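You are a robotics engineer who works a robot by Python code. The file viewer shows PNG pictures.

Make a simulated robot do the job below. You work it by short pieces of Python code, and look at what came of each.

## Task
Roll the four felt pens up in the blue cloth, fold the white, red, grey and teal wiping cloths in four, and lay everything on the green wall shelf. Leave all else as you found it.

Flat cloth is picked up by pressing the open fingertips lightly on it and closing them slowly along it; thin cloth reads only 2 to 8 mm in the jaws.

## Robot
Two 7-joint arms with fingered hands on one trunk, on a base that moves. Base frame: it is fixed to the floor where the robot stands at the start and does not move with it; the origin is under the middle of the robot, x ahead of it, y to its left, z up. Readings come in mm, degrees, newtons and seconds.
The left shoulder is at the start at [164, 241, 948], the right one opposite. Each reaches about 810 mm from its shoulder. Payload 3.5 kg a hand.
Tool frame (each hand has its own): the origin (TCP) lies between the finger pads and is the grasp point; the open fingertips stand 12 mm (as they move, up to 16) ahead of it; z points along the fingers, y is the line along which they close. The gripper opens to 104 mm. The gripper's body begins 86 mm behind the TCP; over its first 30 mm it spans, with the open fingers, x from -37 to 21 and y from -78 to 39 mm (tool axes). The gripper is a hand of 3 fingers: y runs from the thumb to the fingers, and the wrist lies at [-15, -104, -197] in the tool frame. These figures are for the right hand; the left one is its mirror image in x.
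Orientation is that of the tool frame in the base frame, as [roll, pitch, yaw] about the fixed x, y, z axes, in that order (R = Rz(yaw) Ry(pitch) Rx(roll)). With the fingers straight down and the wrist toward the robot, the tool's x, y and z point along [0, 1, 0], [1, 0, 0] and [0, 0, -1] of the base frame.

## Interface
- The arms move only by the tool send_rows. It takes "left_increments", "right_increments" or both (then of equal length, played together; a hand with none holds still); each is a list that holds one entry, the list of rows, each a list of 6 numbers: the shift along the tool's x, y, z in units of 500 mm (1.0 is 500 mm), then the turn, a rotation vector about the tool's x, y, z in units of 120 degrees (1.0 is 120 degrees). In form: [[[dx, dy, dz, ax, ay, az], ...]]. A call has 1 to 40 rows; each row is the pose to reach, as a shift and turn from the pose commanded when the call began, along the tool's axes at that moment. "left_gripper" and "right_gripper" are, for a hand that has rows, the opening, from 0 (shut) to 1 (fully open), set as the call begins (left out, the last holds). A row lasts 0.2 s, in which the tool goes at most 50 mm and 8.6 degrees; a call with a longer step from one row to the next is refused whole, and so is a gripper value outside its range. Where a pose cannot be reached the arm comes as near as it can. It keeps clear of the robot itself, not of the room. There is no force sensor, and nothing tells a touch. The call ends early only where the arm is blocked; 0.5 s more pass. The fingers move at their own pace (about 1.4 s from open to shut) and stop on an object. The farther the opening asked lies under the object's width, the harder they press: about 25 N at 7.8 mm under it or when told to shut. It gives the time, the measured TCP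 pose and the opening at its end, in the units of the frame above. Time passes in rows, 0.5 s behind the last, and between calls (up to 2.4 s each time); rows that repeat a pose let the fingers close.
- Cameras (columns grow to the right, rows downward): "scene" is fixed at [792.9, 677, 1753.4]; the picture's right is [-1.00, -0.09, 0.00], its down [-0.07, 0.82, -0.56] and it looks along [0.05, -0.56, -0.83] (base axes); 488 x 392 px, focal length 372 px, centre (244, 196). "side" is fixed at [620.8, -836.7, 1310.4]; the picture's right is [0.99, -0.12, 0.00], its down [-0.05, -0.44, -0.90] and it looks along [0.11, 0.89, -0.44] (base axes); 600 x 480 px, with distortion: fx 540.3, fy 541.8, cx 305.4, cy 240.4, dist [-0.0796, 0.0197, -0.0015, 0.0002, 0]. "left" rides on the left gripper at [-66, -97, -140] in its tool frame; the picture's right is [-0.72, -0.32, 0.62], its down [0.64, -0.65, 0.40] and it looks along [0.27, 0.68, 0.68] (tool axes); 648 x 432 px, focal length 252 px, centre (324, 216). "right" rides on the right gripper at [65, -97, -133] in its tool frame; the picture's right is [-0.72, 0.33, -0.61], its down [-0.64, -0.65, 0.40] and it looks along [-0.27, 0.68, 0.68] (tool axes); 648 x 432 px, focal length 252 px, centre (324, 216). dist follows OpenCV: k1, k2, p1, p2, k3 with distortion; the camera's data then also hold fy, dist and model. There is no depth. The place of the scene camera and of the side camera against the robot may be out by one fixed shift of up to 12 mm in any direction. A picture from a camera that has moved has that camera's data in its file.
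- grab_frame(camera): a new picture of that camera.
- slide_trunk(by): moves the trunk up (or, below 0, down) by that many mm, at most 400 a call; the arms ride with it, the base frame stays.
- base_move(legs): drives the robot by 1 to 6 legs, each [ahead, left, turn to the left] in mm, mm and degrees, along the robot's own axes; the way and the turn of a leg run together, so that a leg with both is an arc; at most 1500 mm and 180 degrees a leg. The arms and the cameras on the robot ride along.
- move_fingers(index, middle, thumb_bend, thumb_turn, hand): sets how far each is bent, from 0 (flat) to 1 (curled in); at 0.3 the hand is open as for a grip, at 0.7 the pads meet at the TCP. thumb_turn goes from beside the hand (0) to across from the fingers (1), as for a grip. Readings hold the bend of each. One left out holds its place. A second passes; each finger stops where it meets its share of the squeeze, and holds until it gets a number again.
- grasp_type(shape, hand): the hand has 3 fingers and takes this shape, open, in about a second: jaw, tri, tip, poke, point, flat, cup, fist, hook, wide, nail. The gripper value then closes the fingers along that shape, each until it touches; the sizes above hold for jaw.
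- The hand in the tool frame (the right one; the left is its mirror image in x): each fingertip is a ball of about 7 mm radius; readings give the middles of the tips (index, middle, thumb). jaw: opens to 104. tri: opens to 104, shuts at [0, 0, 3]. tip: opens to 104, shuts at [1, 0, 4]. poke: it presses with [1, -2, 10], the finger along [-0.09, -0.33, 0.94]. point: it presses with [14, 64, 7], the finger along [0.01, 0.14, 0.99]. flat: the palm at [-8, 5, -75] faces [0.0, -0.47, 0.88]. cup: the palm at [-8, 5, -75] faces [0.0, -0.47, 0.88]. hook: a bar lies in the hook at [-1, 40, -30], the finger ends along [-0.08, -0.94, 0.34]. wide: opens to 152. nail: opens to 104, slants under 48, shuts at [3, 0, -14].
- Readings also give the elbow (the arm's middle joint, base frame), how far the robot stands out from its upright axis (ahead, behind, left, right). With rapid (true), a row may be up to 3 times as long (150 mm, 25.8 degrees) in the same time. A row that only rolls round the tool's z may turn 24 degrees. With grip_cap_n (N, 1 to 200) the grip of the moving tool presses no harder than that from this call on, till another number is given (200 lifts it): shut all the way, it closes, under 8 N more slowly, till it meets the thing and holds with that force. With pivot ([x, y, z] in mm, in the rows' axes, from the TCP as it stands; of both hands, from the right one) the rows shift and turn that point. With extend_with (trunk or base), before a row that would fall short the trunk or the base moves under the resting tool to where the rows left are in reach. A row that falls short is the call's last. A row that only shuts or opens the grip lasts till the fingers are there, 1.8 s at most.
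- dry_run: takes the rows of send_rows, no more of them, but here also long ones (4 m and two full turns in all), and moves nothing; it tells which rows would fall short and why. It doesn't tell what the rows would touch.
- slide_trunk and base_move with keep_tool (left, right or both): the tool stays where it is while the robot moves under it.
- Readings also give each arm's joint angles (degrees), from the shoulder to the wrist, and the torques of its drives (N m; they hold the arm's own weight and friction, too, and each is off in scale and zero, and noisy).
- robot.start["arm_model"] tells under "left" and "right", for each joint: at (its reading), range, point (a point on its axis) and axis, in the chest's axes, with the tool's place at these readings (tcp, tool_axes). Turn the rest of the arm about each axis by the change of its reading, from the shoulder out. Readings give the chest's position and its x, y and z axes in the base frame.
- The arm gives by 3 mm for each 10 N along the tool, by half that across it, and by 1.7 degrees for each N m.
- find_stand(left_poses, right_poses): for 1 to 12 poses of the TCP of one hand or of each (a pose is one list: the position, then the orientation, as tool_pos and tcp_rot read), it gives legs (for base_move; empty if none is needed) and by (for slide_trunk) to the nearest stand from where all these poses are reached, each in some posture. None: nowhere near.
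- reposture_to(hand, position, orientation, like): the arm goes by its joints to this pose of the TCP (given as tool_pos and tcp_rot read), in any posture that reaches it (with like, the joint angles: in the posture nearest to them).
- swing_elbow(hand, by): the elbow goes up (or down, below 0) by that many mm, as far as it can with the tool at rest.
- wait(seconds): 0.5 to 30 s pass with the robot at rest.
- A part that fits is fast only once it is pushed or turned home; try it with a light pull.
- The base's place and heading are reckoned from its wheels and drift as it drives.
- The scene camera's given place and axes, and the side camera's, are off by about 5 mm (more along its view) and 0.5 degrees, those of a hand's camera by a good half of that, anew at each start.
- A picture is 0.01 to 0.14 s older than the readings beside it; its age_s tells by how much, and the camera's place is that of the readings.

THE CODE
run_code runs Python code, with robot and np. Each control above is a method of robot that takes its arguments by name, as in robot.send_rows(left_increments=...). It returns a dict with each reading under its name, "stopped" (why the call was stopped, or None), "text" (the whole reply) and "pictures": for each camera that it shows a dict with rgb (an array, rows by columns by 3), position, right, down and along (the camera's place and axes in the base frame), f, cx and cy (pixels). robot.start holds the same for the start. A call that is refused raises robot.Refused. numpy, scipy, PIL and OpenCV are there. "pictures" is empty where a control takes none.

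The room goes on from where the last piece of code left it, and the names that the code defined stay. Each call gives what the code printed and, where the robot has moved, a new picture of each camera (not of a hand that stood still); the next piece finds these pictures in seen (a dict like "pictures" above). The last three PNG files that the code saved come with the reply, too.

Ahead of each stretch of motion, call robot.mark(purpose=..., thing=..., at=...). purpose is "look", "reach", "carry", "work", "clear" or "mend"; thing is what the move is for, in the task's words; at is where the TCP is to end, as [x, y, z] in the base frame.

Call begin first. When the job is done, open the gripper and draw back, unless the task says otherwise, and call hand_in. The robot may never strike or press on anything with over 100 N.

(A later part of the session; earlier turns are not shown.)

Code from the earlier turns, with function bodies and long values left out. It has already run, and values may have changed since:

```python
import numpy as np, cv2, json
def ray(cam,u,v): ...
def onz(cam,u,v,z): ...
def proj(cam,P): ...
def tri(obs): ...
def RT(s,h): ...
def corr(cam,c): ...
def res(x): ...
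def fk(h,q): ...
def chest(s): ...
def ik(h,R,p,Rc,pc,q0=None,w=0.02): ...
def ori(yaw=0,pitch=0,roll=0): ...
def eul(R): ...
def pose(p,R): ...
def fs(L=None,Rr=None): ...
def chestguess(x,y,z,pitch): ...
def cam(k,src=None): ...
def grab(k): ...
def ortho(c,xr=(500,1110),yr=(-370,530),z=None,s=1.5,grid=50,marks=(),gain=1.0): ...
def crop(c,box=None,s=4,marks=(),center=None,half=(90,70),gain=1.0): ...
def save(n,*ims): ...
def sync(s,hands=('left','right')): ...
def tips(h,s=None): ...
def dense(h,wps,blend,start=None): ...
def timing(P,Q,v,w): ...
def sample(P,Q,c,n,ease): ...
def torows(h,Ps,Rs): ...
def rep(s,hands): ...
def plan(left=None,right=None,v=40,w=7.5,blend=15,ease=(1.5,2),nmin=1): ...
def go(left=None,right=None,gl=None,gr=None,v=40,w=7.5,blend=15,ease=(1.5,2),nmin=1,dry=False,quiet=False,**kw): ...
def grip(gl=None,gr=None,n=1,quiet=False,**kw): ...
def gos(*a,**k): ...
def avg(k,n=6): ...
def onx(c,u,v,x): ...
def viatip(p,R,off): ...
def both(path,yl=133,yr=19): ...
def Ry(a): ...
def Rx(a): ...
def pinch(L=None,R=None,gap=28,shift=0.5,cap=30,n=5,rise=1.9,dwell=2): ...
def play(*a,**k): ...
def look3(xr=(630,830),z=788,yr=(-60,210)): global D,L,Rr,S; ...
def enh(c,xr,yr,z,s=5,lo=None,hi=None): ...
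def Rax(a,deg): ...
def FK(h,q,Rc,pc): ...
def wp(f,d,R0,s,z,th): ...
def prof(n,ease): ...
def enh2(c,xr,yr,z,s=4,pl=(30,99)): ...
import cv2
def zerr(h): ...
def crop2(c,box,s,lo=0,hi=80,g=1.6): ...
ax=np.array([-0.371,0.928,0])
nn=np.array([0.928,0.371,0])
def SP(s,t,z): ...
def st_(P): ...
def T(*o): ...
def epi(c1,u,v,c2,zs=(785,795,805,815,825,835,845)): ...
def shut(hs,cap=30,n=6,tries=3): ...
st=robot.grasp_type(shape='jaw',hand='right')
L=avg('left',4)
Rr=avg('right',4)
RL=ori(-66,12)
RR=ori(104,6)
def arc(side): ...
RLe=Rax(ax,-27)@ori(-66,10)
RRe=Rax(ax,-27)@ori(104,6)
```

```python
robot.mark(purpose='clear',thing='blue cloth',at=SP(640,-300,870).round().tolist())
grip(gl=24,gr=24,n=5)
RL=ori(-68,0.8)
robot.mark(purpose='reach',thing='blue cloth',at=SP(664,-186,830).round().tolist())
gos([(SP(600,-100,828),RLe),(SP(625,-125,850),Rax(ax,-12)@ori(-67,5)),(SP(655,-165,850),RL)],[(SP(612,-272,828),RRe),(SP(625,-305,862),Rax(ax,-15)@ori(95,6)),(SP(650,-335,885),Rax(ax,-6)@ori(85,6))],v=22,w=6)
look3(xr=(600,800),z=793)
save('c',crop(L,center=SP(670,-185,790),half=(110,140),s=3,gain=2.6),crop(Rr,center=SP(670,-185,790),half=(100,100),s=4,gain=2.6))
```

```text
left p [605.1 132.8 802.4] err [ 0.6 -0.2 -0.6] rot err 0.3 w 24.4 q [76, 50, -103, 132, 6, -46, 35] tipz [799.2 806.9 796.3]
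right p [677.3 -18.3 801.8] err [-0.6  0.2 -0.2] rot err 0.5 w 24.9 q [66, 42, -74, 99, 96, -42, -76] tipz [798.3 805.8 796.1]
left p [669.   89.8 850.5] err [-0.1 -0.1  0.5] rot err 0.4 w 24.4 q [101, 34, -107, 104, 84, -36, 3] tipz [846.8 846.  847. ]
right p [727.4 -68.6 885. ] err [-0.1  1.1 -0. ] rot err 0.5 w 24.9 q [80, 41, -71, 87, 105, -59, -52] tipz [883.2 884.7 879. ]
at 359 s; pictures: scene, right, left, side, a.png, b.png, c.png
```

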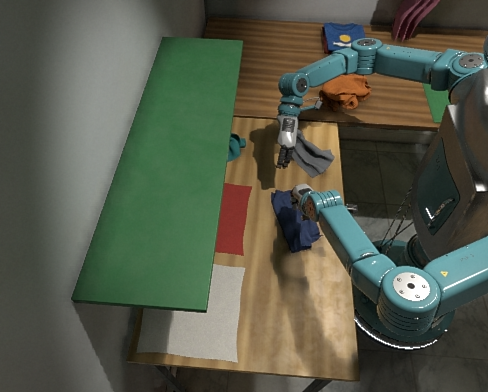

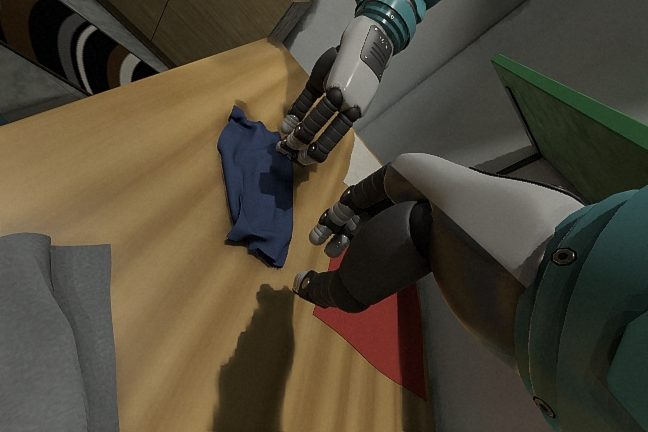

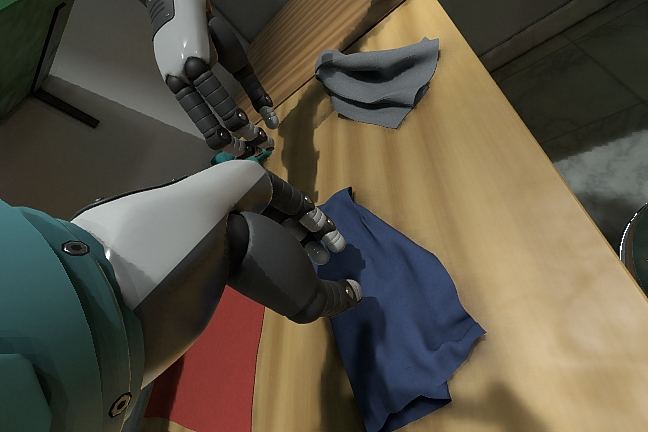

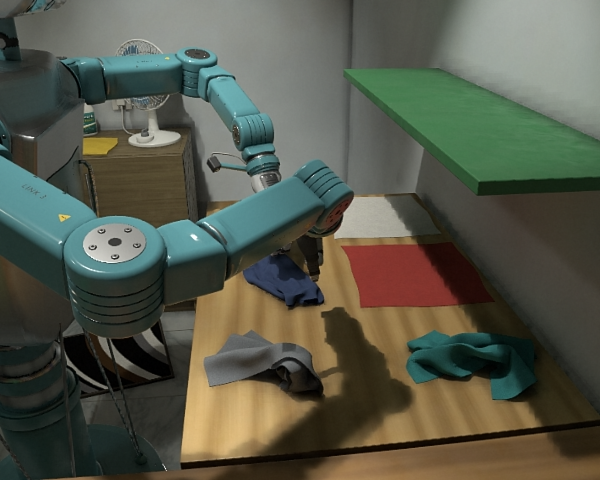

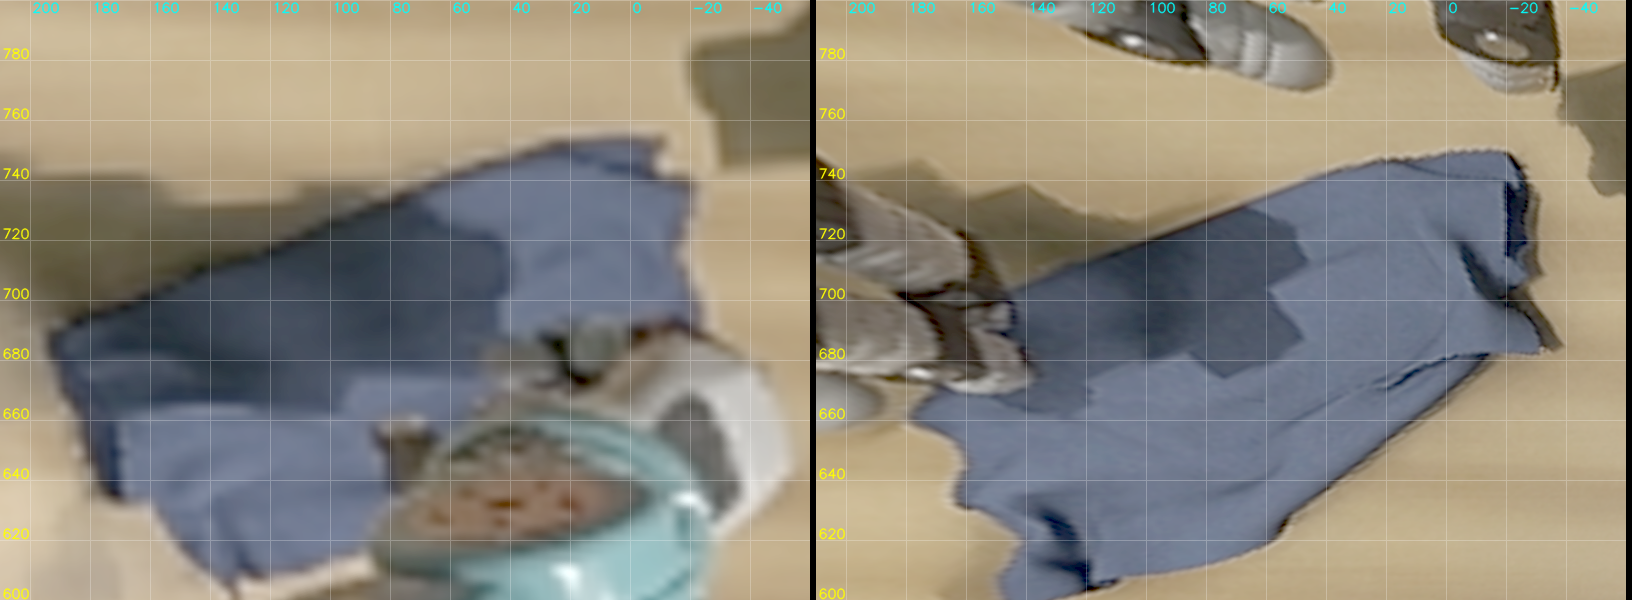

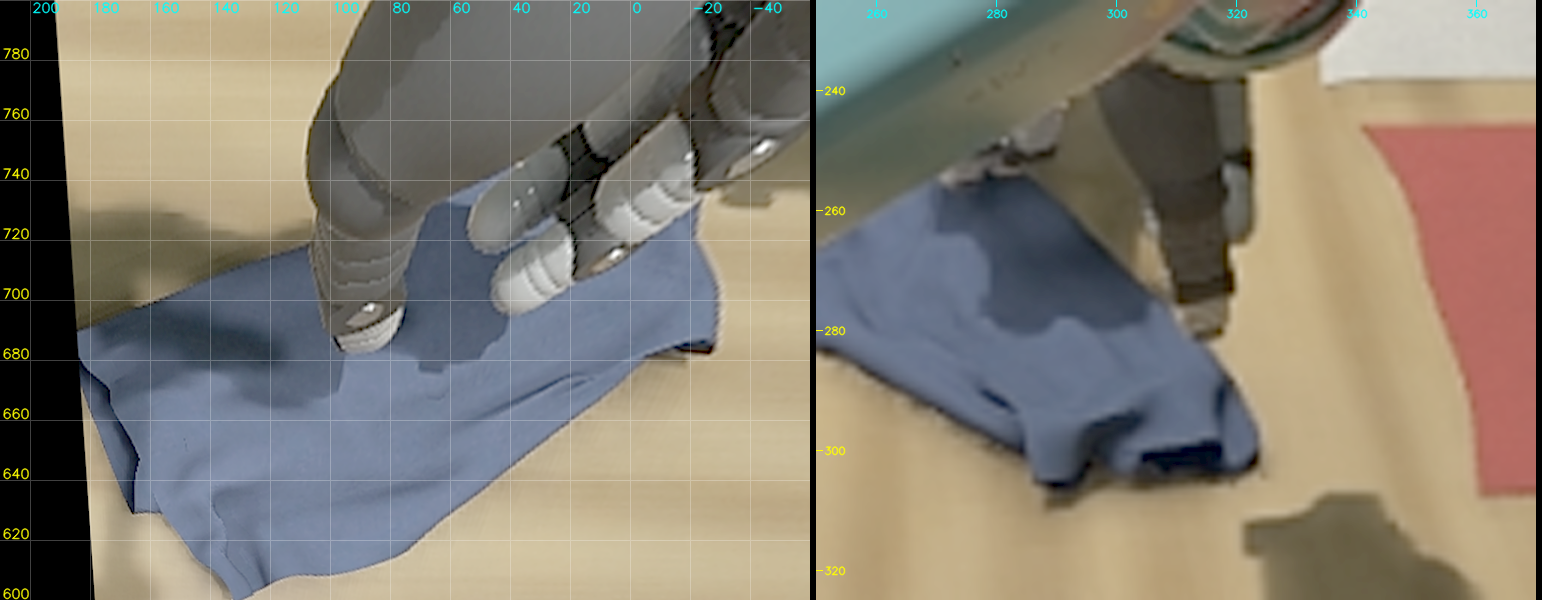

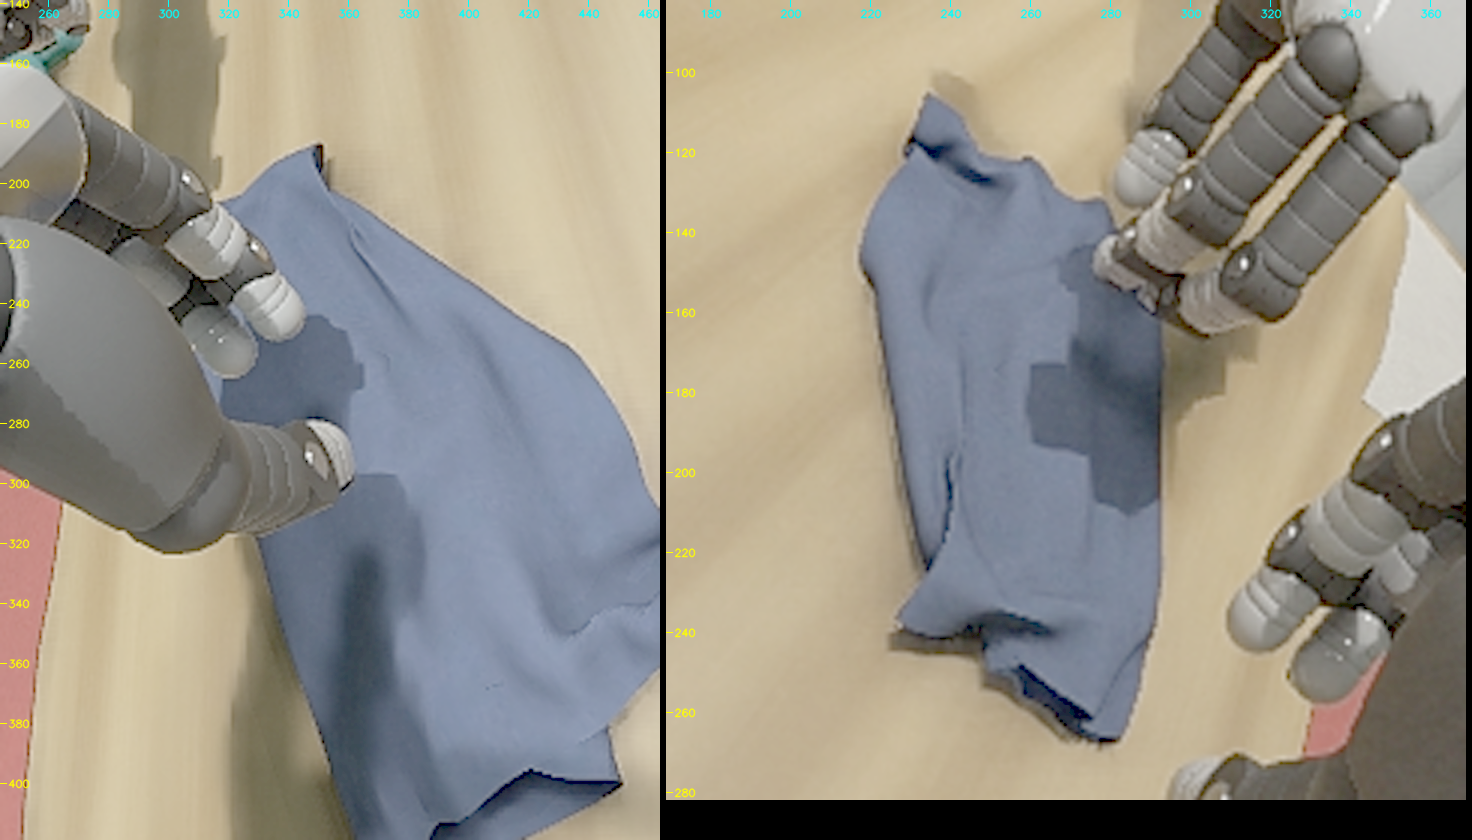

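```python
gos([(SP(663,-186,826),RL),(SP(664,-188,812),RL)],None,gl=54,v=14,nmin=5)
print(st['left_gripper_width'],zerr('left'))
go([(SP(664,-188,805.2),RL)],None,v=5,ease=(1.5,3))
print([st_(p) for p in tips('left')],zerr('left'))
L=avg('left',4);Rr=avg('right',4)
save('a',crop(L,center=SP(670,-185,790),half=(130,150),s=3,gain=2.6),crop(Rr,center=SP(670,-185,790),half=(100,100),s=4,gain=2.6))
```

```text
left p [685.8  71.3 812.3] err [-0.1 -0.6  0.3] rot err 0.5 w 52.6 q [97, 28, -108, 95, 84, -32, 0] tipz [809.6 808.8 808.1]
52.6 0.2970399819374734
left p [686.4  71.3 806.1] err [ 0.5 -0.6  0.9] rot err 0.6 w 52.9 q [96, 28, -108, 95, 83, -32, 0] tipz [803.4 802.6 801.9]
[array([ 657.3, -223. ,  803.4]), array([ 674.6, -222.8,  802.6]), array([ 662.9, -154. ,  801.9])] 0.8999999999999773
at 361 s; pictures: scene, left, side, a.png
```

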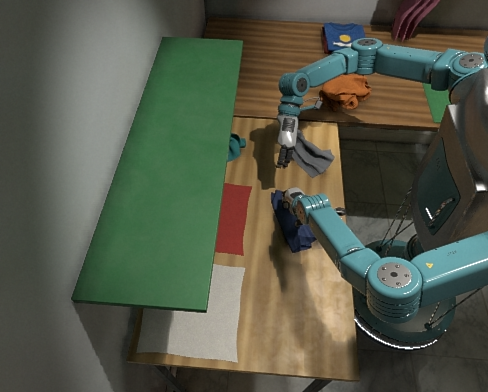

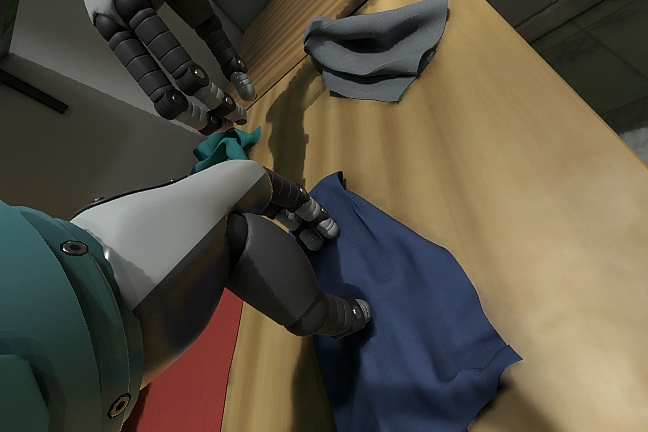

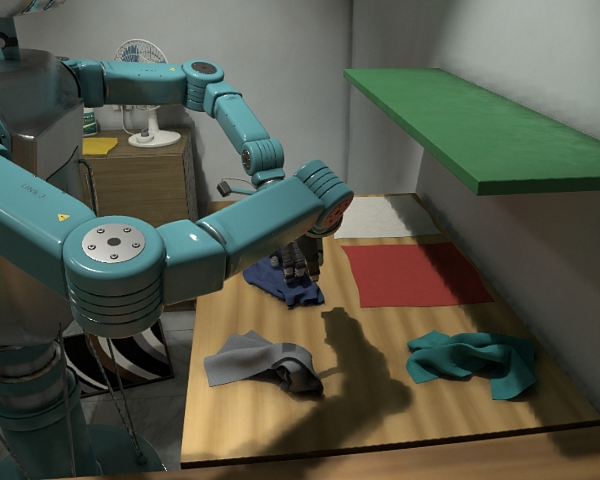

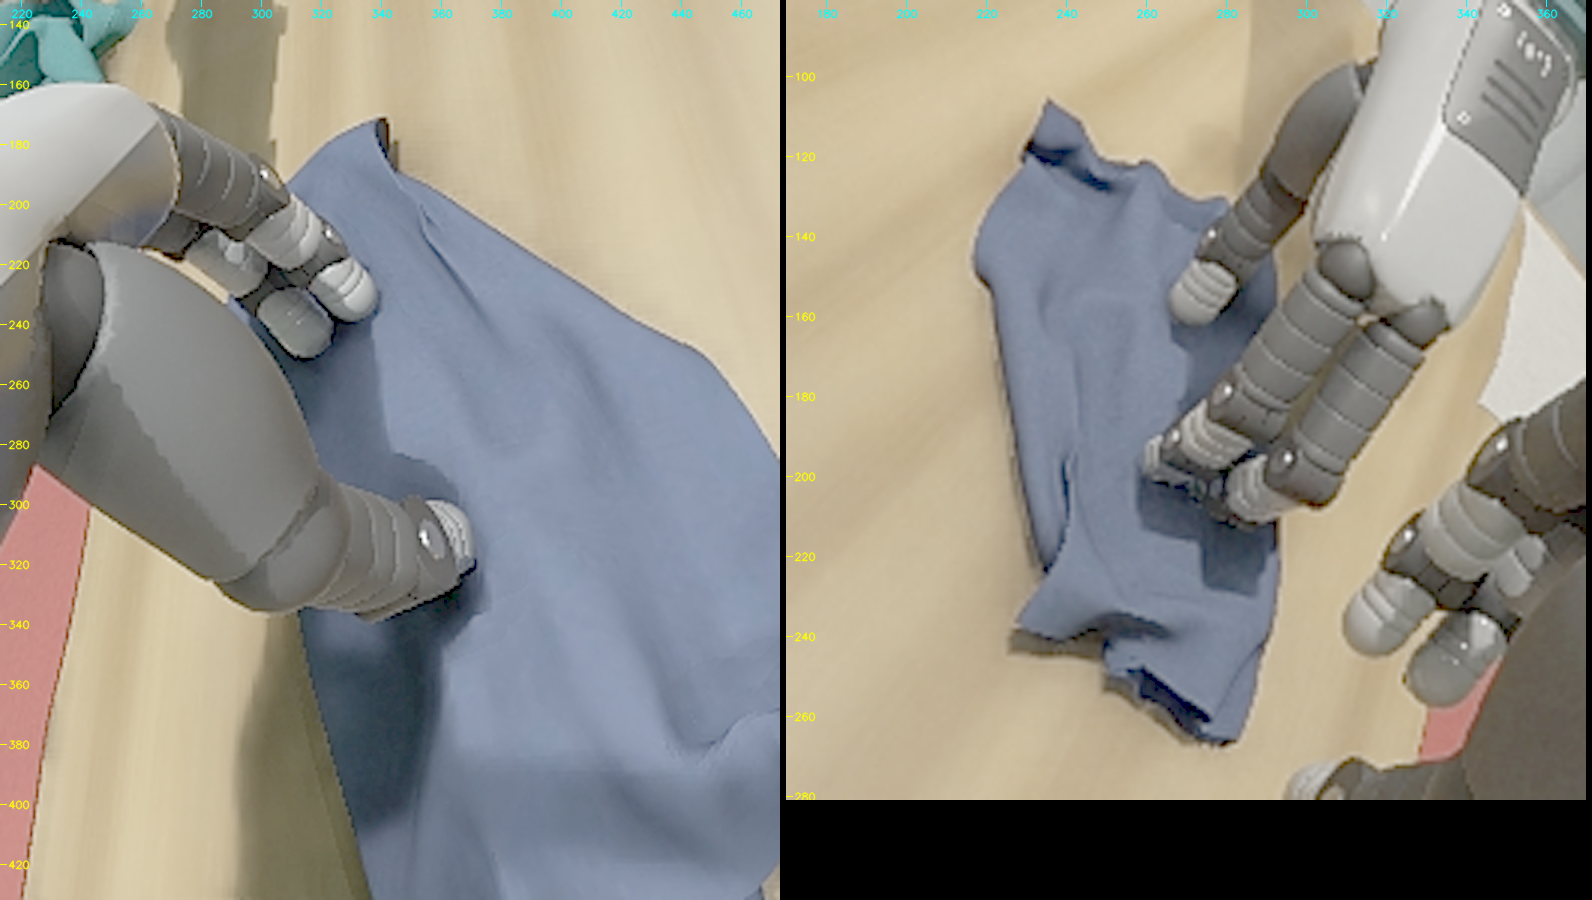

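```python
robot.mark(purpose='work',thing='blue cloth',at=SP(726,-188,804).round().tolist())
go([(SP(667,-188,804.2),RL),(SP(698,-188,804.2),RL)],None,v=6,blend=2,ease=(2,2))
print([st_(p) for p in tips('left')],zerr('left'))
L=avg('left',4);Rr=avg('right',4);D=avg('side',4)
save('a',crop(L,center=SP(690,-185,790),half=(130,150),s=3,gain=2.6),crop(Rr,center=SP(670,-185,790),half=(100,100),s=4,gain=2.6))
save('b',ortho(Rr,(600,800),(-60,210),z=790,s=3,grid=20,gain=2.4),crop(D,(240,235,350,325),6,gain=2.2))
```

```text
left p [716.9  84.1 806.1] err [-0.6 -0.4  1.9] rot err 0.4 w 56.0 q [94, 28, -105, 87, 93, -34, -12] tipz [803.3 802.7 801.4]
[array([ 690.4, -222.5,  803.3]), array([ 706.8, -221.8,  802.7]), array([ 696.6, -152.2,  801.4])] 1.8999999999999773
at 363 s; pictures: scene, left, side, a.png, b.png
```

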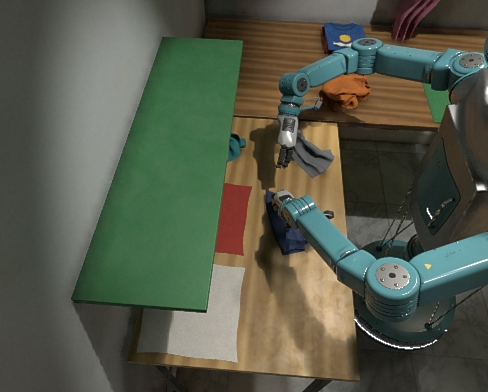

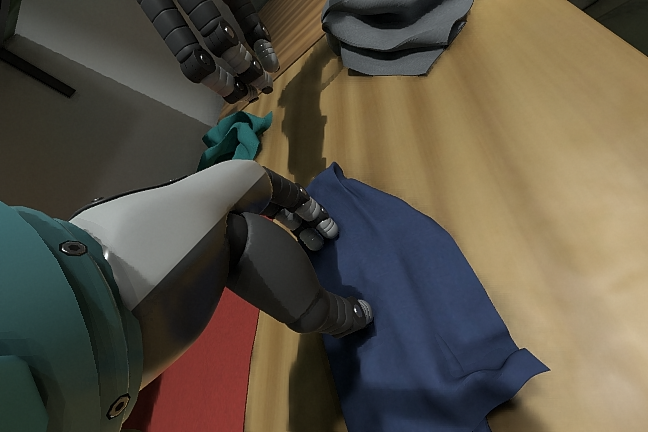

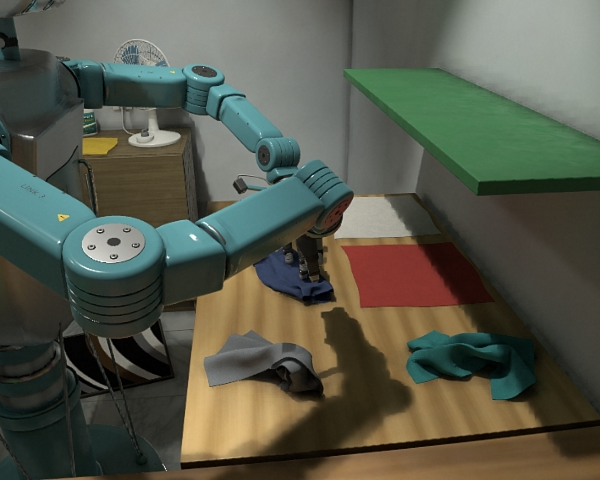

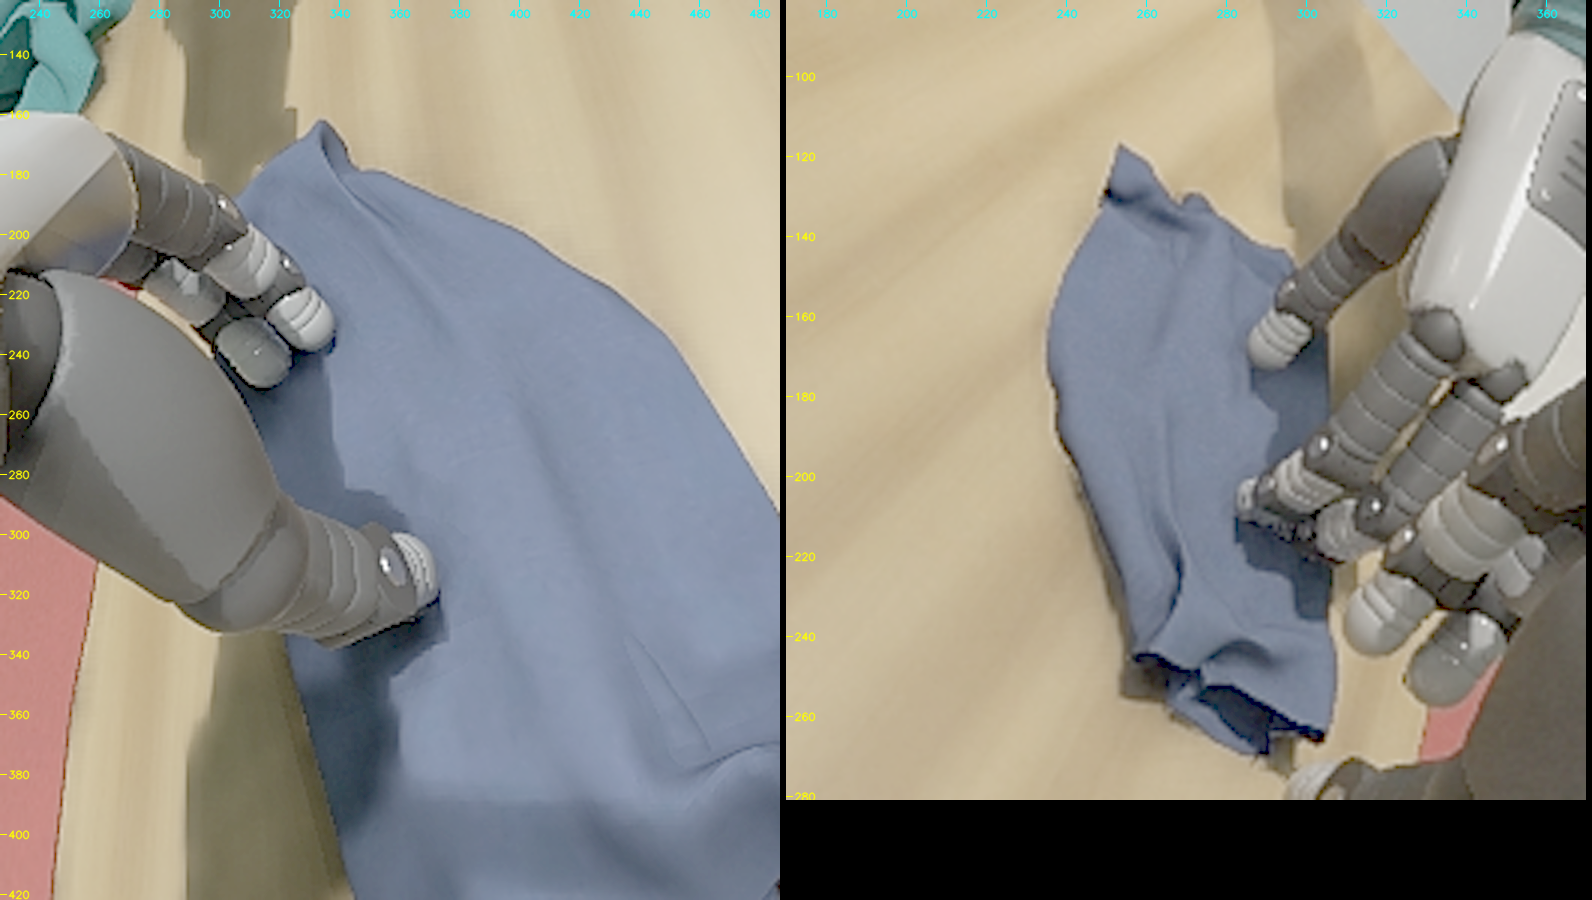

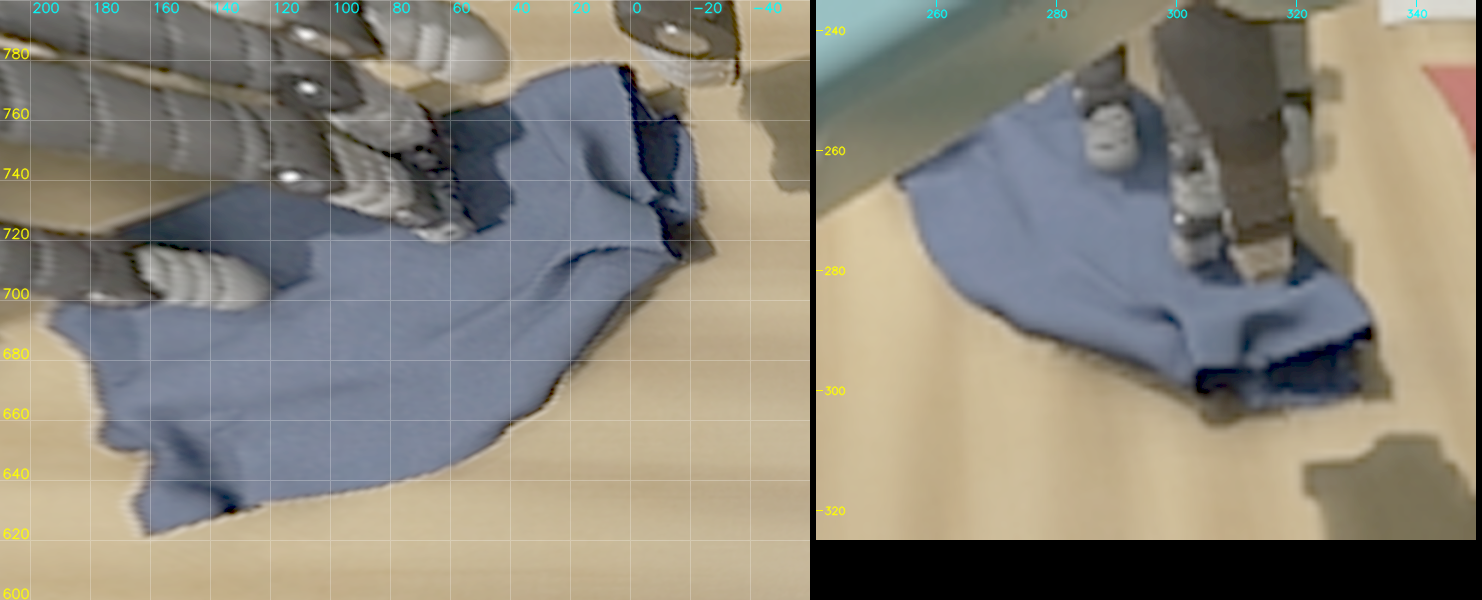

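```python
go([(SP(726,-188,804.2),RL)],None,v=6,blend=2,ease=(2,2))
print([st_(p) for p in tips('left')],zerr('left'))
L=avg('left',4);Rr=avg('right',4);D=avg('side',4);S=avg('scene',4)
def orthoST(c,sr,tr,z,s=3,gain=2.3,grid=20):
    H=int((sr[1]-sr[0])*s);W=int((tr[1]-tr[0])*s)
    Ss=sr[1]-(np.arange(H)+.5)/s;Tt=tr[1]-(np.arange(W)+.5)/s
    SS,TT=np.meshgrid(Ss,Tt,indexing='ij');P=SS.reshape(-1,1)*nn+TT.reshape(-1,1)*ax;P[:,2]=z
    uv=proj(c,P)-.5;uv[((P-c['position'])@c['along'])<=5]=-100
    im=cv2.remap(c['rgb'],uv[:,0].reshape(H,W).astype('f'),uv[:,1].reshape(H,W).astype('f'),cv2.INTER_CUBIC)
    im=(255*(im/255.)**(1/gain)).astype('uint8');ov=im.copy()
    xs=range(int(np.ceil(sr[0]/grid))*grid,int(sr[1])+1,grid);ys=range(int(np.ceil(tr[0]/grid))*grid,int(tr[1])+1,grid)
    for x in xs: cv2.line(ov,(0,int((sr[1]-x)*s)),(W,int((sr[1]-x)*s)),(255,255,255),1)
    for y in ys: cv2.line(ov,(int((tr[1]-y)*s),0),(int((tr[1]-y)*s),H),(255,255,255),1)
    im=cv2.addWeighted(im,.78,ov,.22,0)
    for x in xs: cv2.putText(im,str(x),(2,int((sr[1]-x)*s)-2),0,.45,(255,255,0),1,cv2.LINE_AA)
    for y in ys: cv2.putText(im,str(y),(int((tr[1]-y)*s)+2,12),0,.45,(0,255,255),1,cv2.LINE_AA)
    return im
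save('a',orthoST(Rr,(620,790),(-310,-50),790),orthoST(L,(620,790),(-310,-50),790))
save('b',orthoST(S,(620,790),(-310,-50),790),crop(D,(250,235,360,325),6,gain=2.2))
```

```text
left p [743.2  94.6 805.7] err [-0.3 -0.3  1.5] rot err 0.4 w 43.4 q [92, 26, -101, 79, 99, -37, -23] tipz [802.9 802.6 802.2]
[array([ 718.6, -215.2,  802.9]), array([ 736. , -215.7,  802.6]), array([ 724.6, -159.4,  802.2])] 1.5
at 365 s; pictures: scene, left, side, a.png, b.png
```

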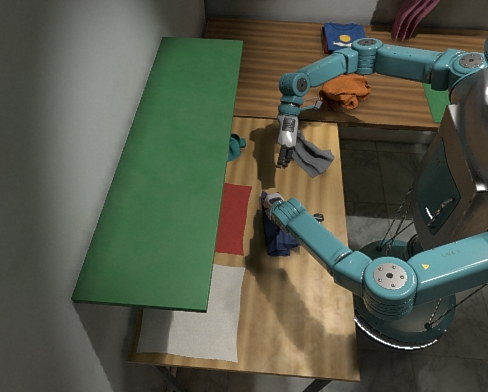

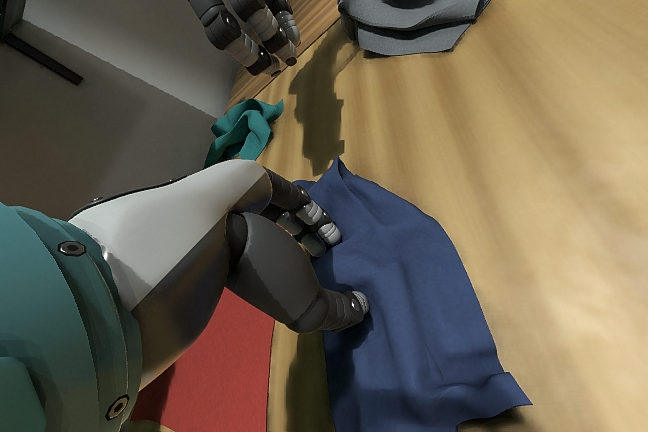

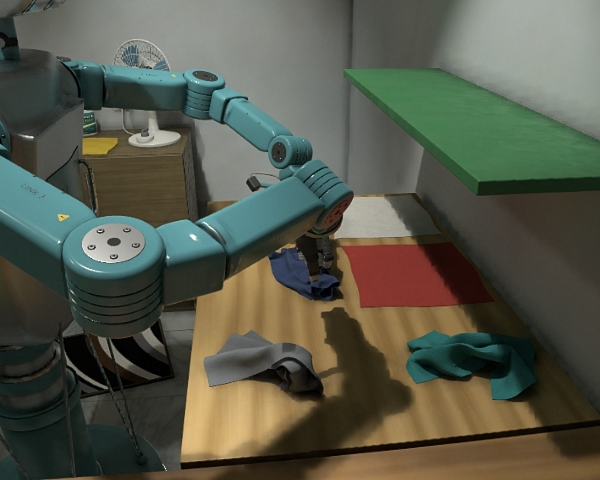

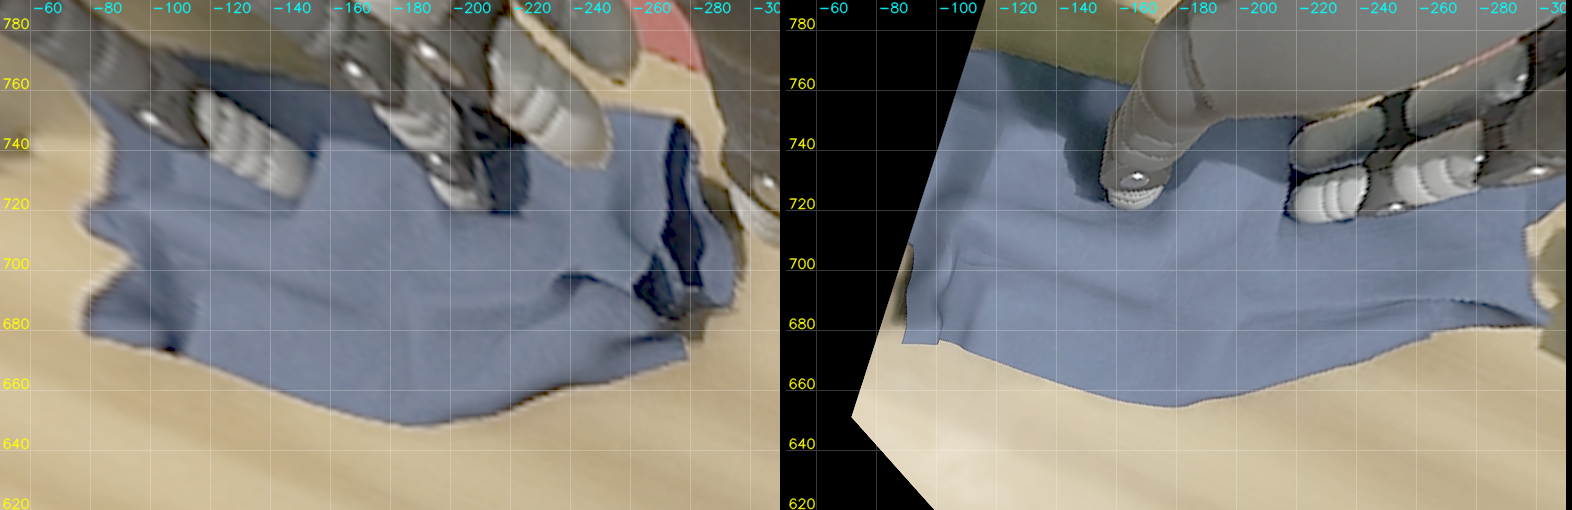

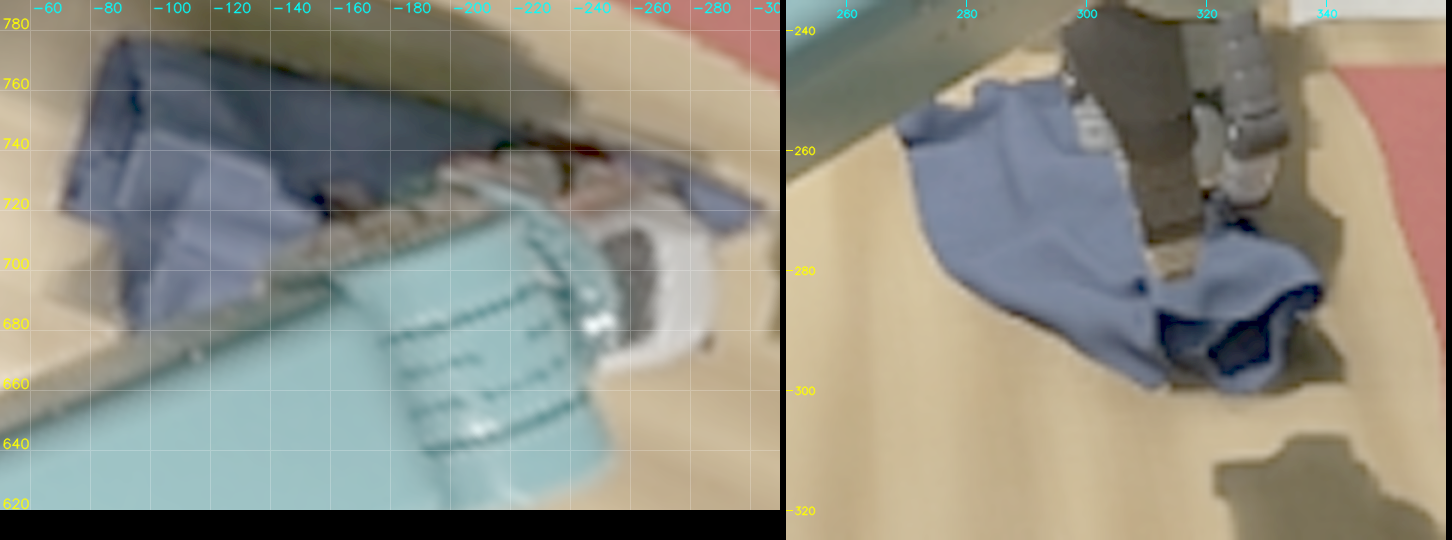

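```python
robot.mark(purpose='reach',thing='blue cloth',at=[735,200,850])
gos([(SP(724,-186,830),RL),((735,175,865),ori(-35,1)),((728,195,862),ori(-8,1))],[((748,-30,872),ori(45,1)),((750,-5,862),ori(18,1))],gl=40,gr=40,v=22,w=8)
look3(xr=(640,830),z=788,yr=(-40,230))
save('c',crop(L,center=(745,150,790),half=(150,130),s=3,gain=2.6),crop(Rr,center=(755,30,790),half=(130,130),s=3,gain=2.6))
```

```text
left p [728.  194.9 862.4] err [ 0.  -0.1  0.4] rot err 0.8 w 39.8 q [103, 42, -107, 111, 47, -60, 78] tipz [859.  859.5 858.4]
right p [750.   -5.1 861.4] err [ 0.  -0.1 -0.6] rot err 0.4 w 39.2 q [86, 27, -84, 98, 45, -69, 58] tipz [858.1 857.1 858.4]
at 367 s; pictures: scene, right, left, side, a.png, b.png, c.png
```

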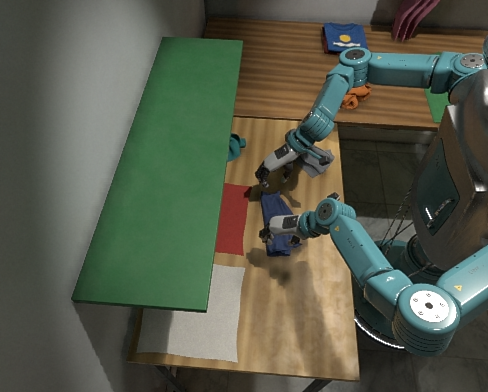

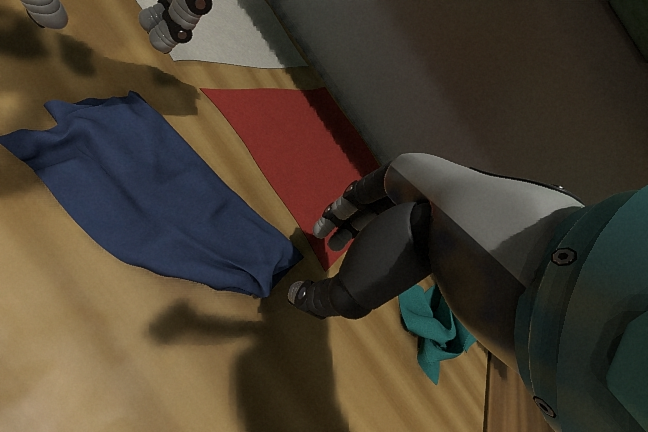

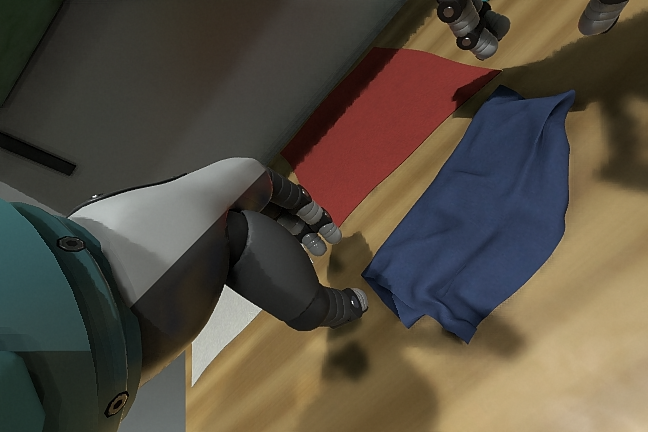

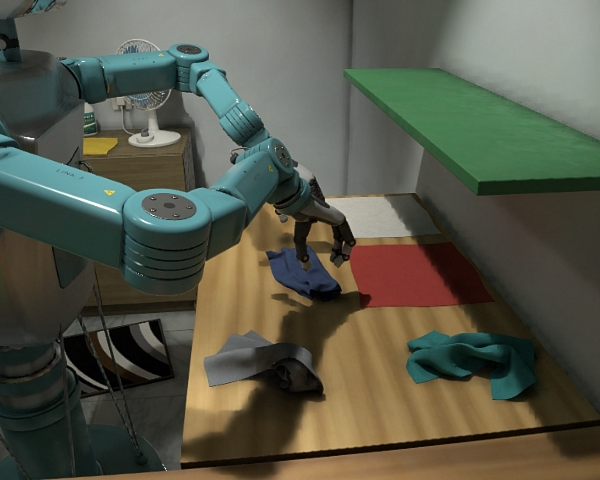

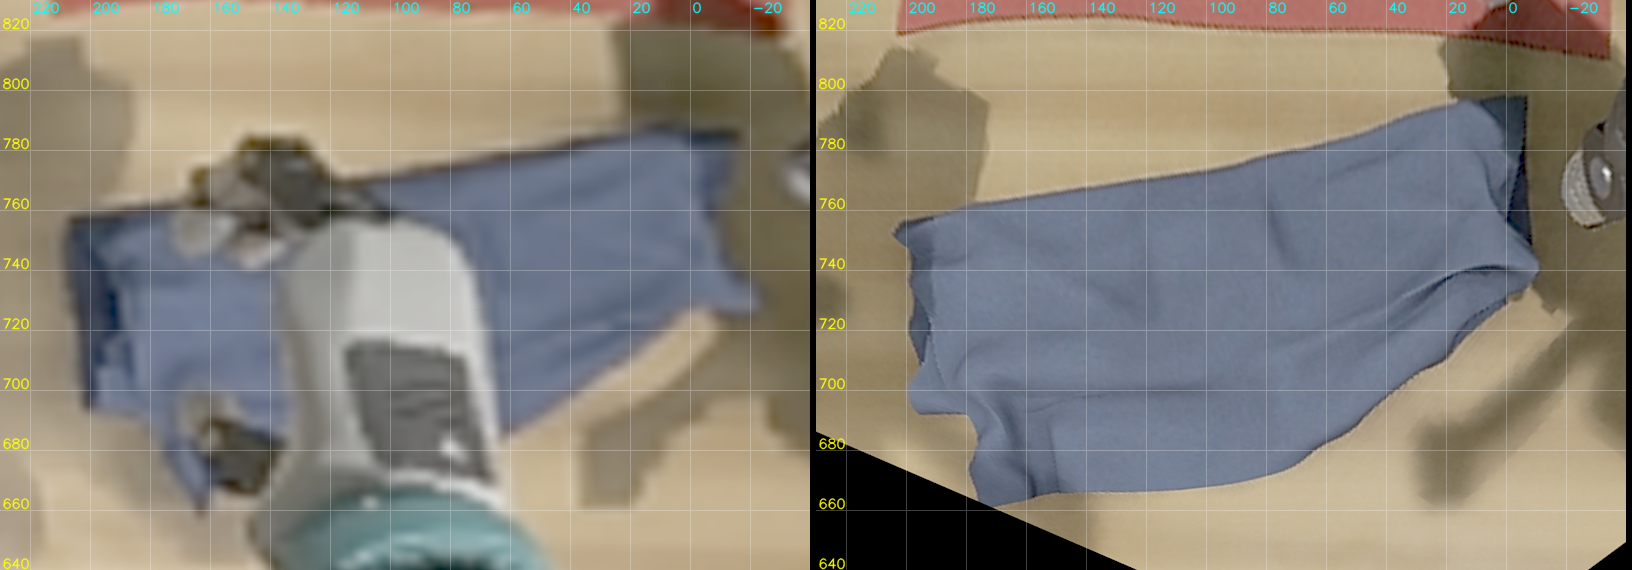

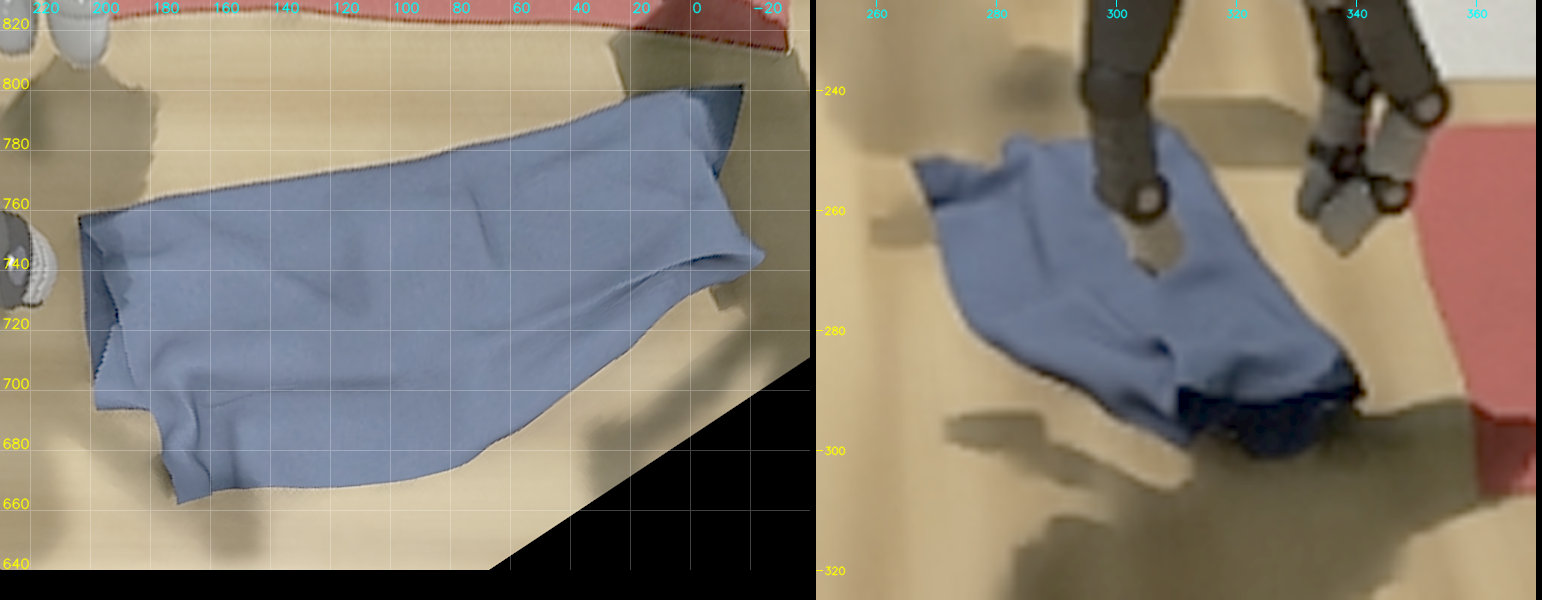

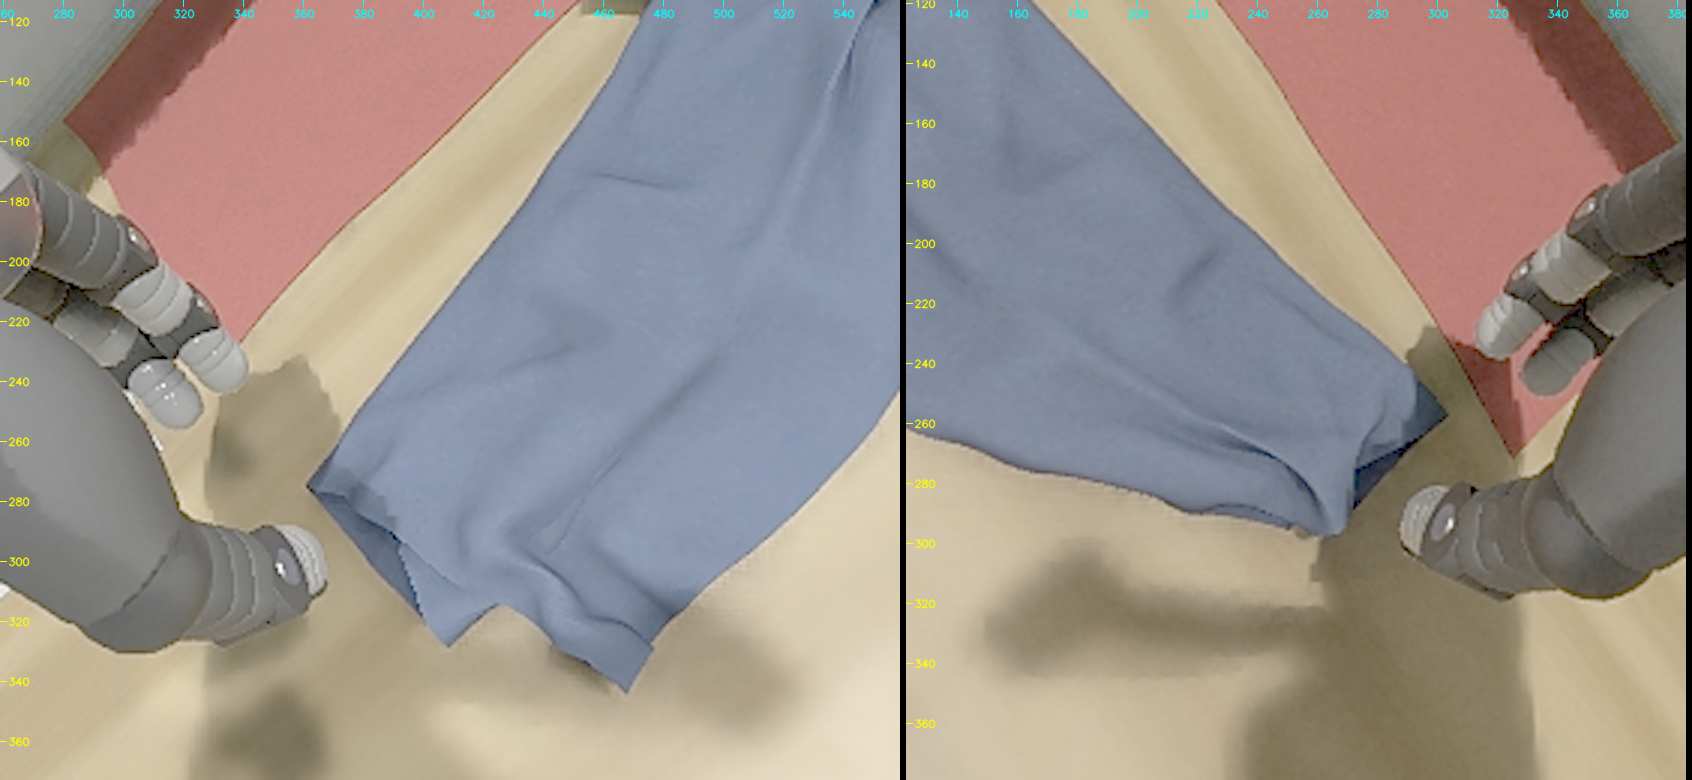

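```python
D=avg('side',25);Rr=avg('right',10);L=avg('left',10)
m=[(x,-8,788) for x in(730,740,750,760,770,780,790)]
save('a',crop2(D,(300,270,350,310),16,0,45,1.4),crop2(Rr,(235,225,315,305),8,0,60,1.5))
T((L,575,90),(Rr,268,296));T((L,500,85),(Rr,303,257));T((L,361,275),(Rr,131,91));T((L,409,328),(Rr,45,104));T((L,468,344),(Rr,0,136))
```

```text
[730.3  -6.7 810. ] s,t,z [ 675.2 -277.2  810. ] [0.7, 0.7]
[785.1  -3.3 805.6] s,t,z [ 727.3 -294.3  805.6] [1.3, 1.3]
[753.1 202.5 791. ] s,t,z [774.  -91.5 791. ] [2.4, 2.4]
[693.5 197.  787.5] s,t,z [716.7 -74.5 787.5] [0.2, 0.2]
[661.  169.7 796.7] s,t,z [676.4 -87.7 796.7] [0.7, 0.7]
at 367 s; pictures: a.png
```

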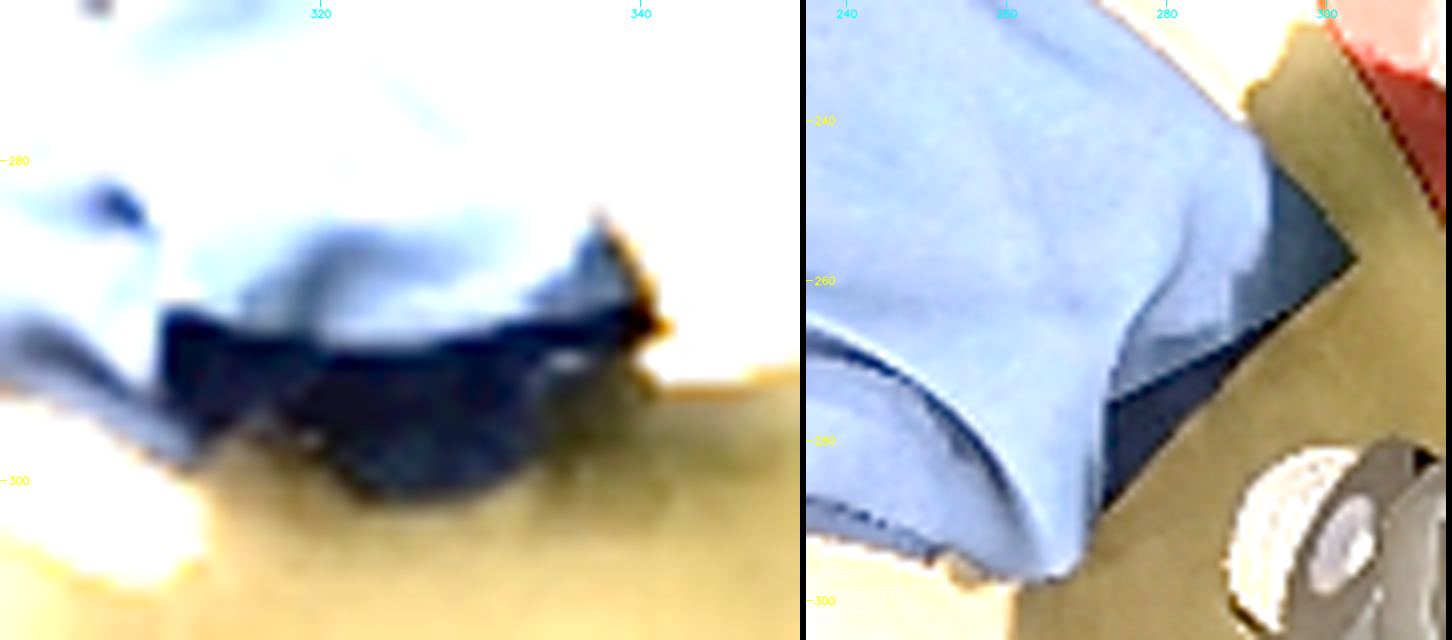

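```python
RL=ori(5,0.7);RR=ori(10,0.7)
robot.mark(purpose='reach',thing='blue cloth roll',at=[726,184,792])
gos([((726,186,830),RL),((726,184,803),RL)],[((758,3,830),RR),((759,5,802),RR)],v=14,w=5,ease=(1.5,3))
print(zerr('left'),zerr('right'))
if zerr('left')<1.5 and zerr('right')<1.5:
    go([((726,184,797.5),)],[((759,5,796.5),)],v=4)
    print(zerr('left'),zerr('right'))
L=avg('left',4);Rr=avg('right',4);D=avg('side',4)
save('a',crop(L,(270,170,480,370),4,gain=2.6),crop(Rr,(170,170,380,370),4,gain=2.6))
print(tips('left'),tips('right'))
```

```text
left p [727.  183.3 804.8] err [ 1.  -0.7  1.8] rot err 0.6 w 40.0 q [95, 34, -108, 106, 38, -69, 95] tipz [801.2 801.8 801. ]
right p [758.7   4.5 801.2] err [-0.3 -0.5 -0.8] rot err 0.5 w 39.2 q [80, 22, -87, 90, 36, -68, 67] tipz [797.7 796.8 798.4]
1.7999920194421293 -0.8000000000000682
[[753.4 179.1 801.2]
 [752.7 197.1 801.8]
 [699.1 180.4 801. ]] [[784.6  14.4 797.7]
 [787.5  -1.2 796.8]
 [731.8  -0.5 798.4]]
at 369 s; pictures: scene, right, left, side, a.png
```

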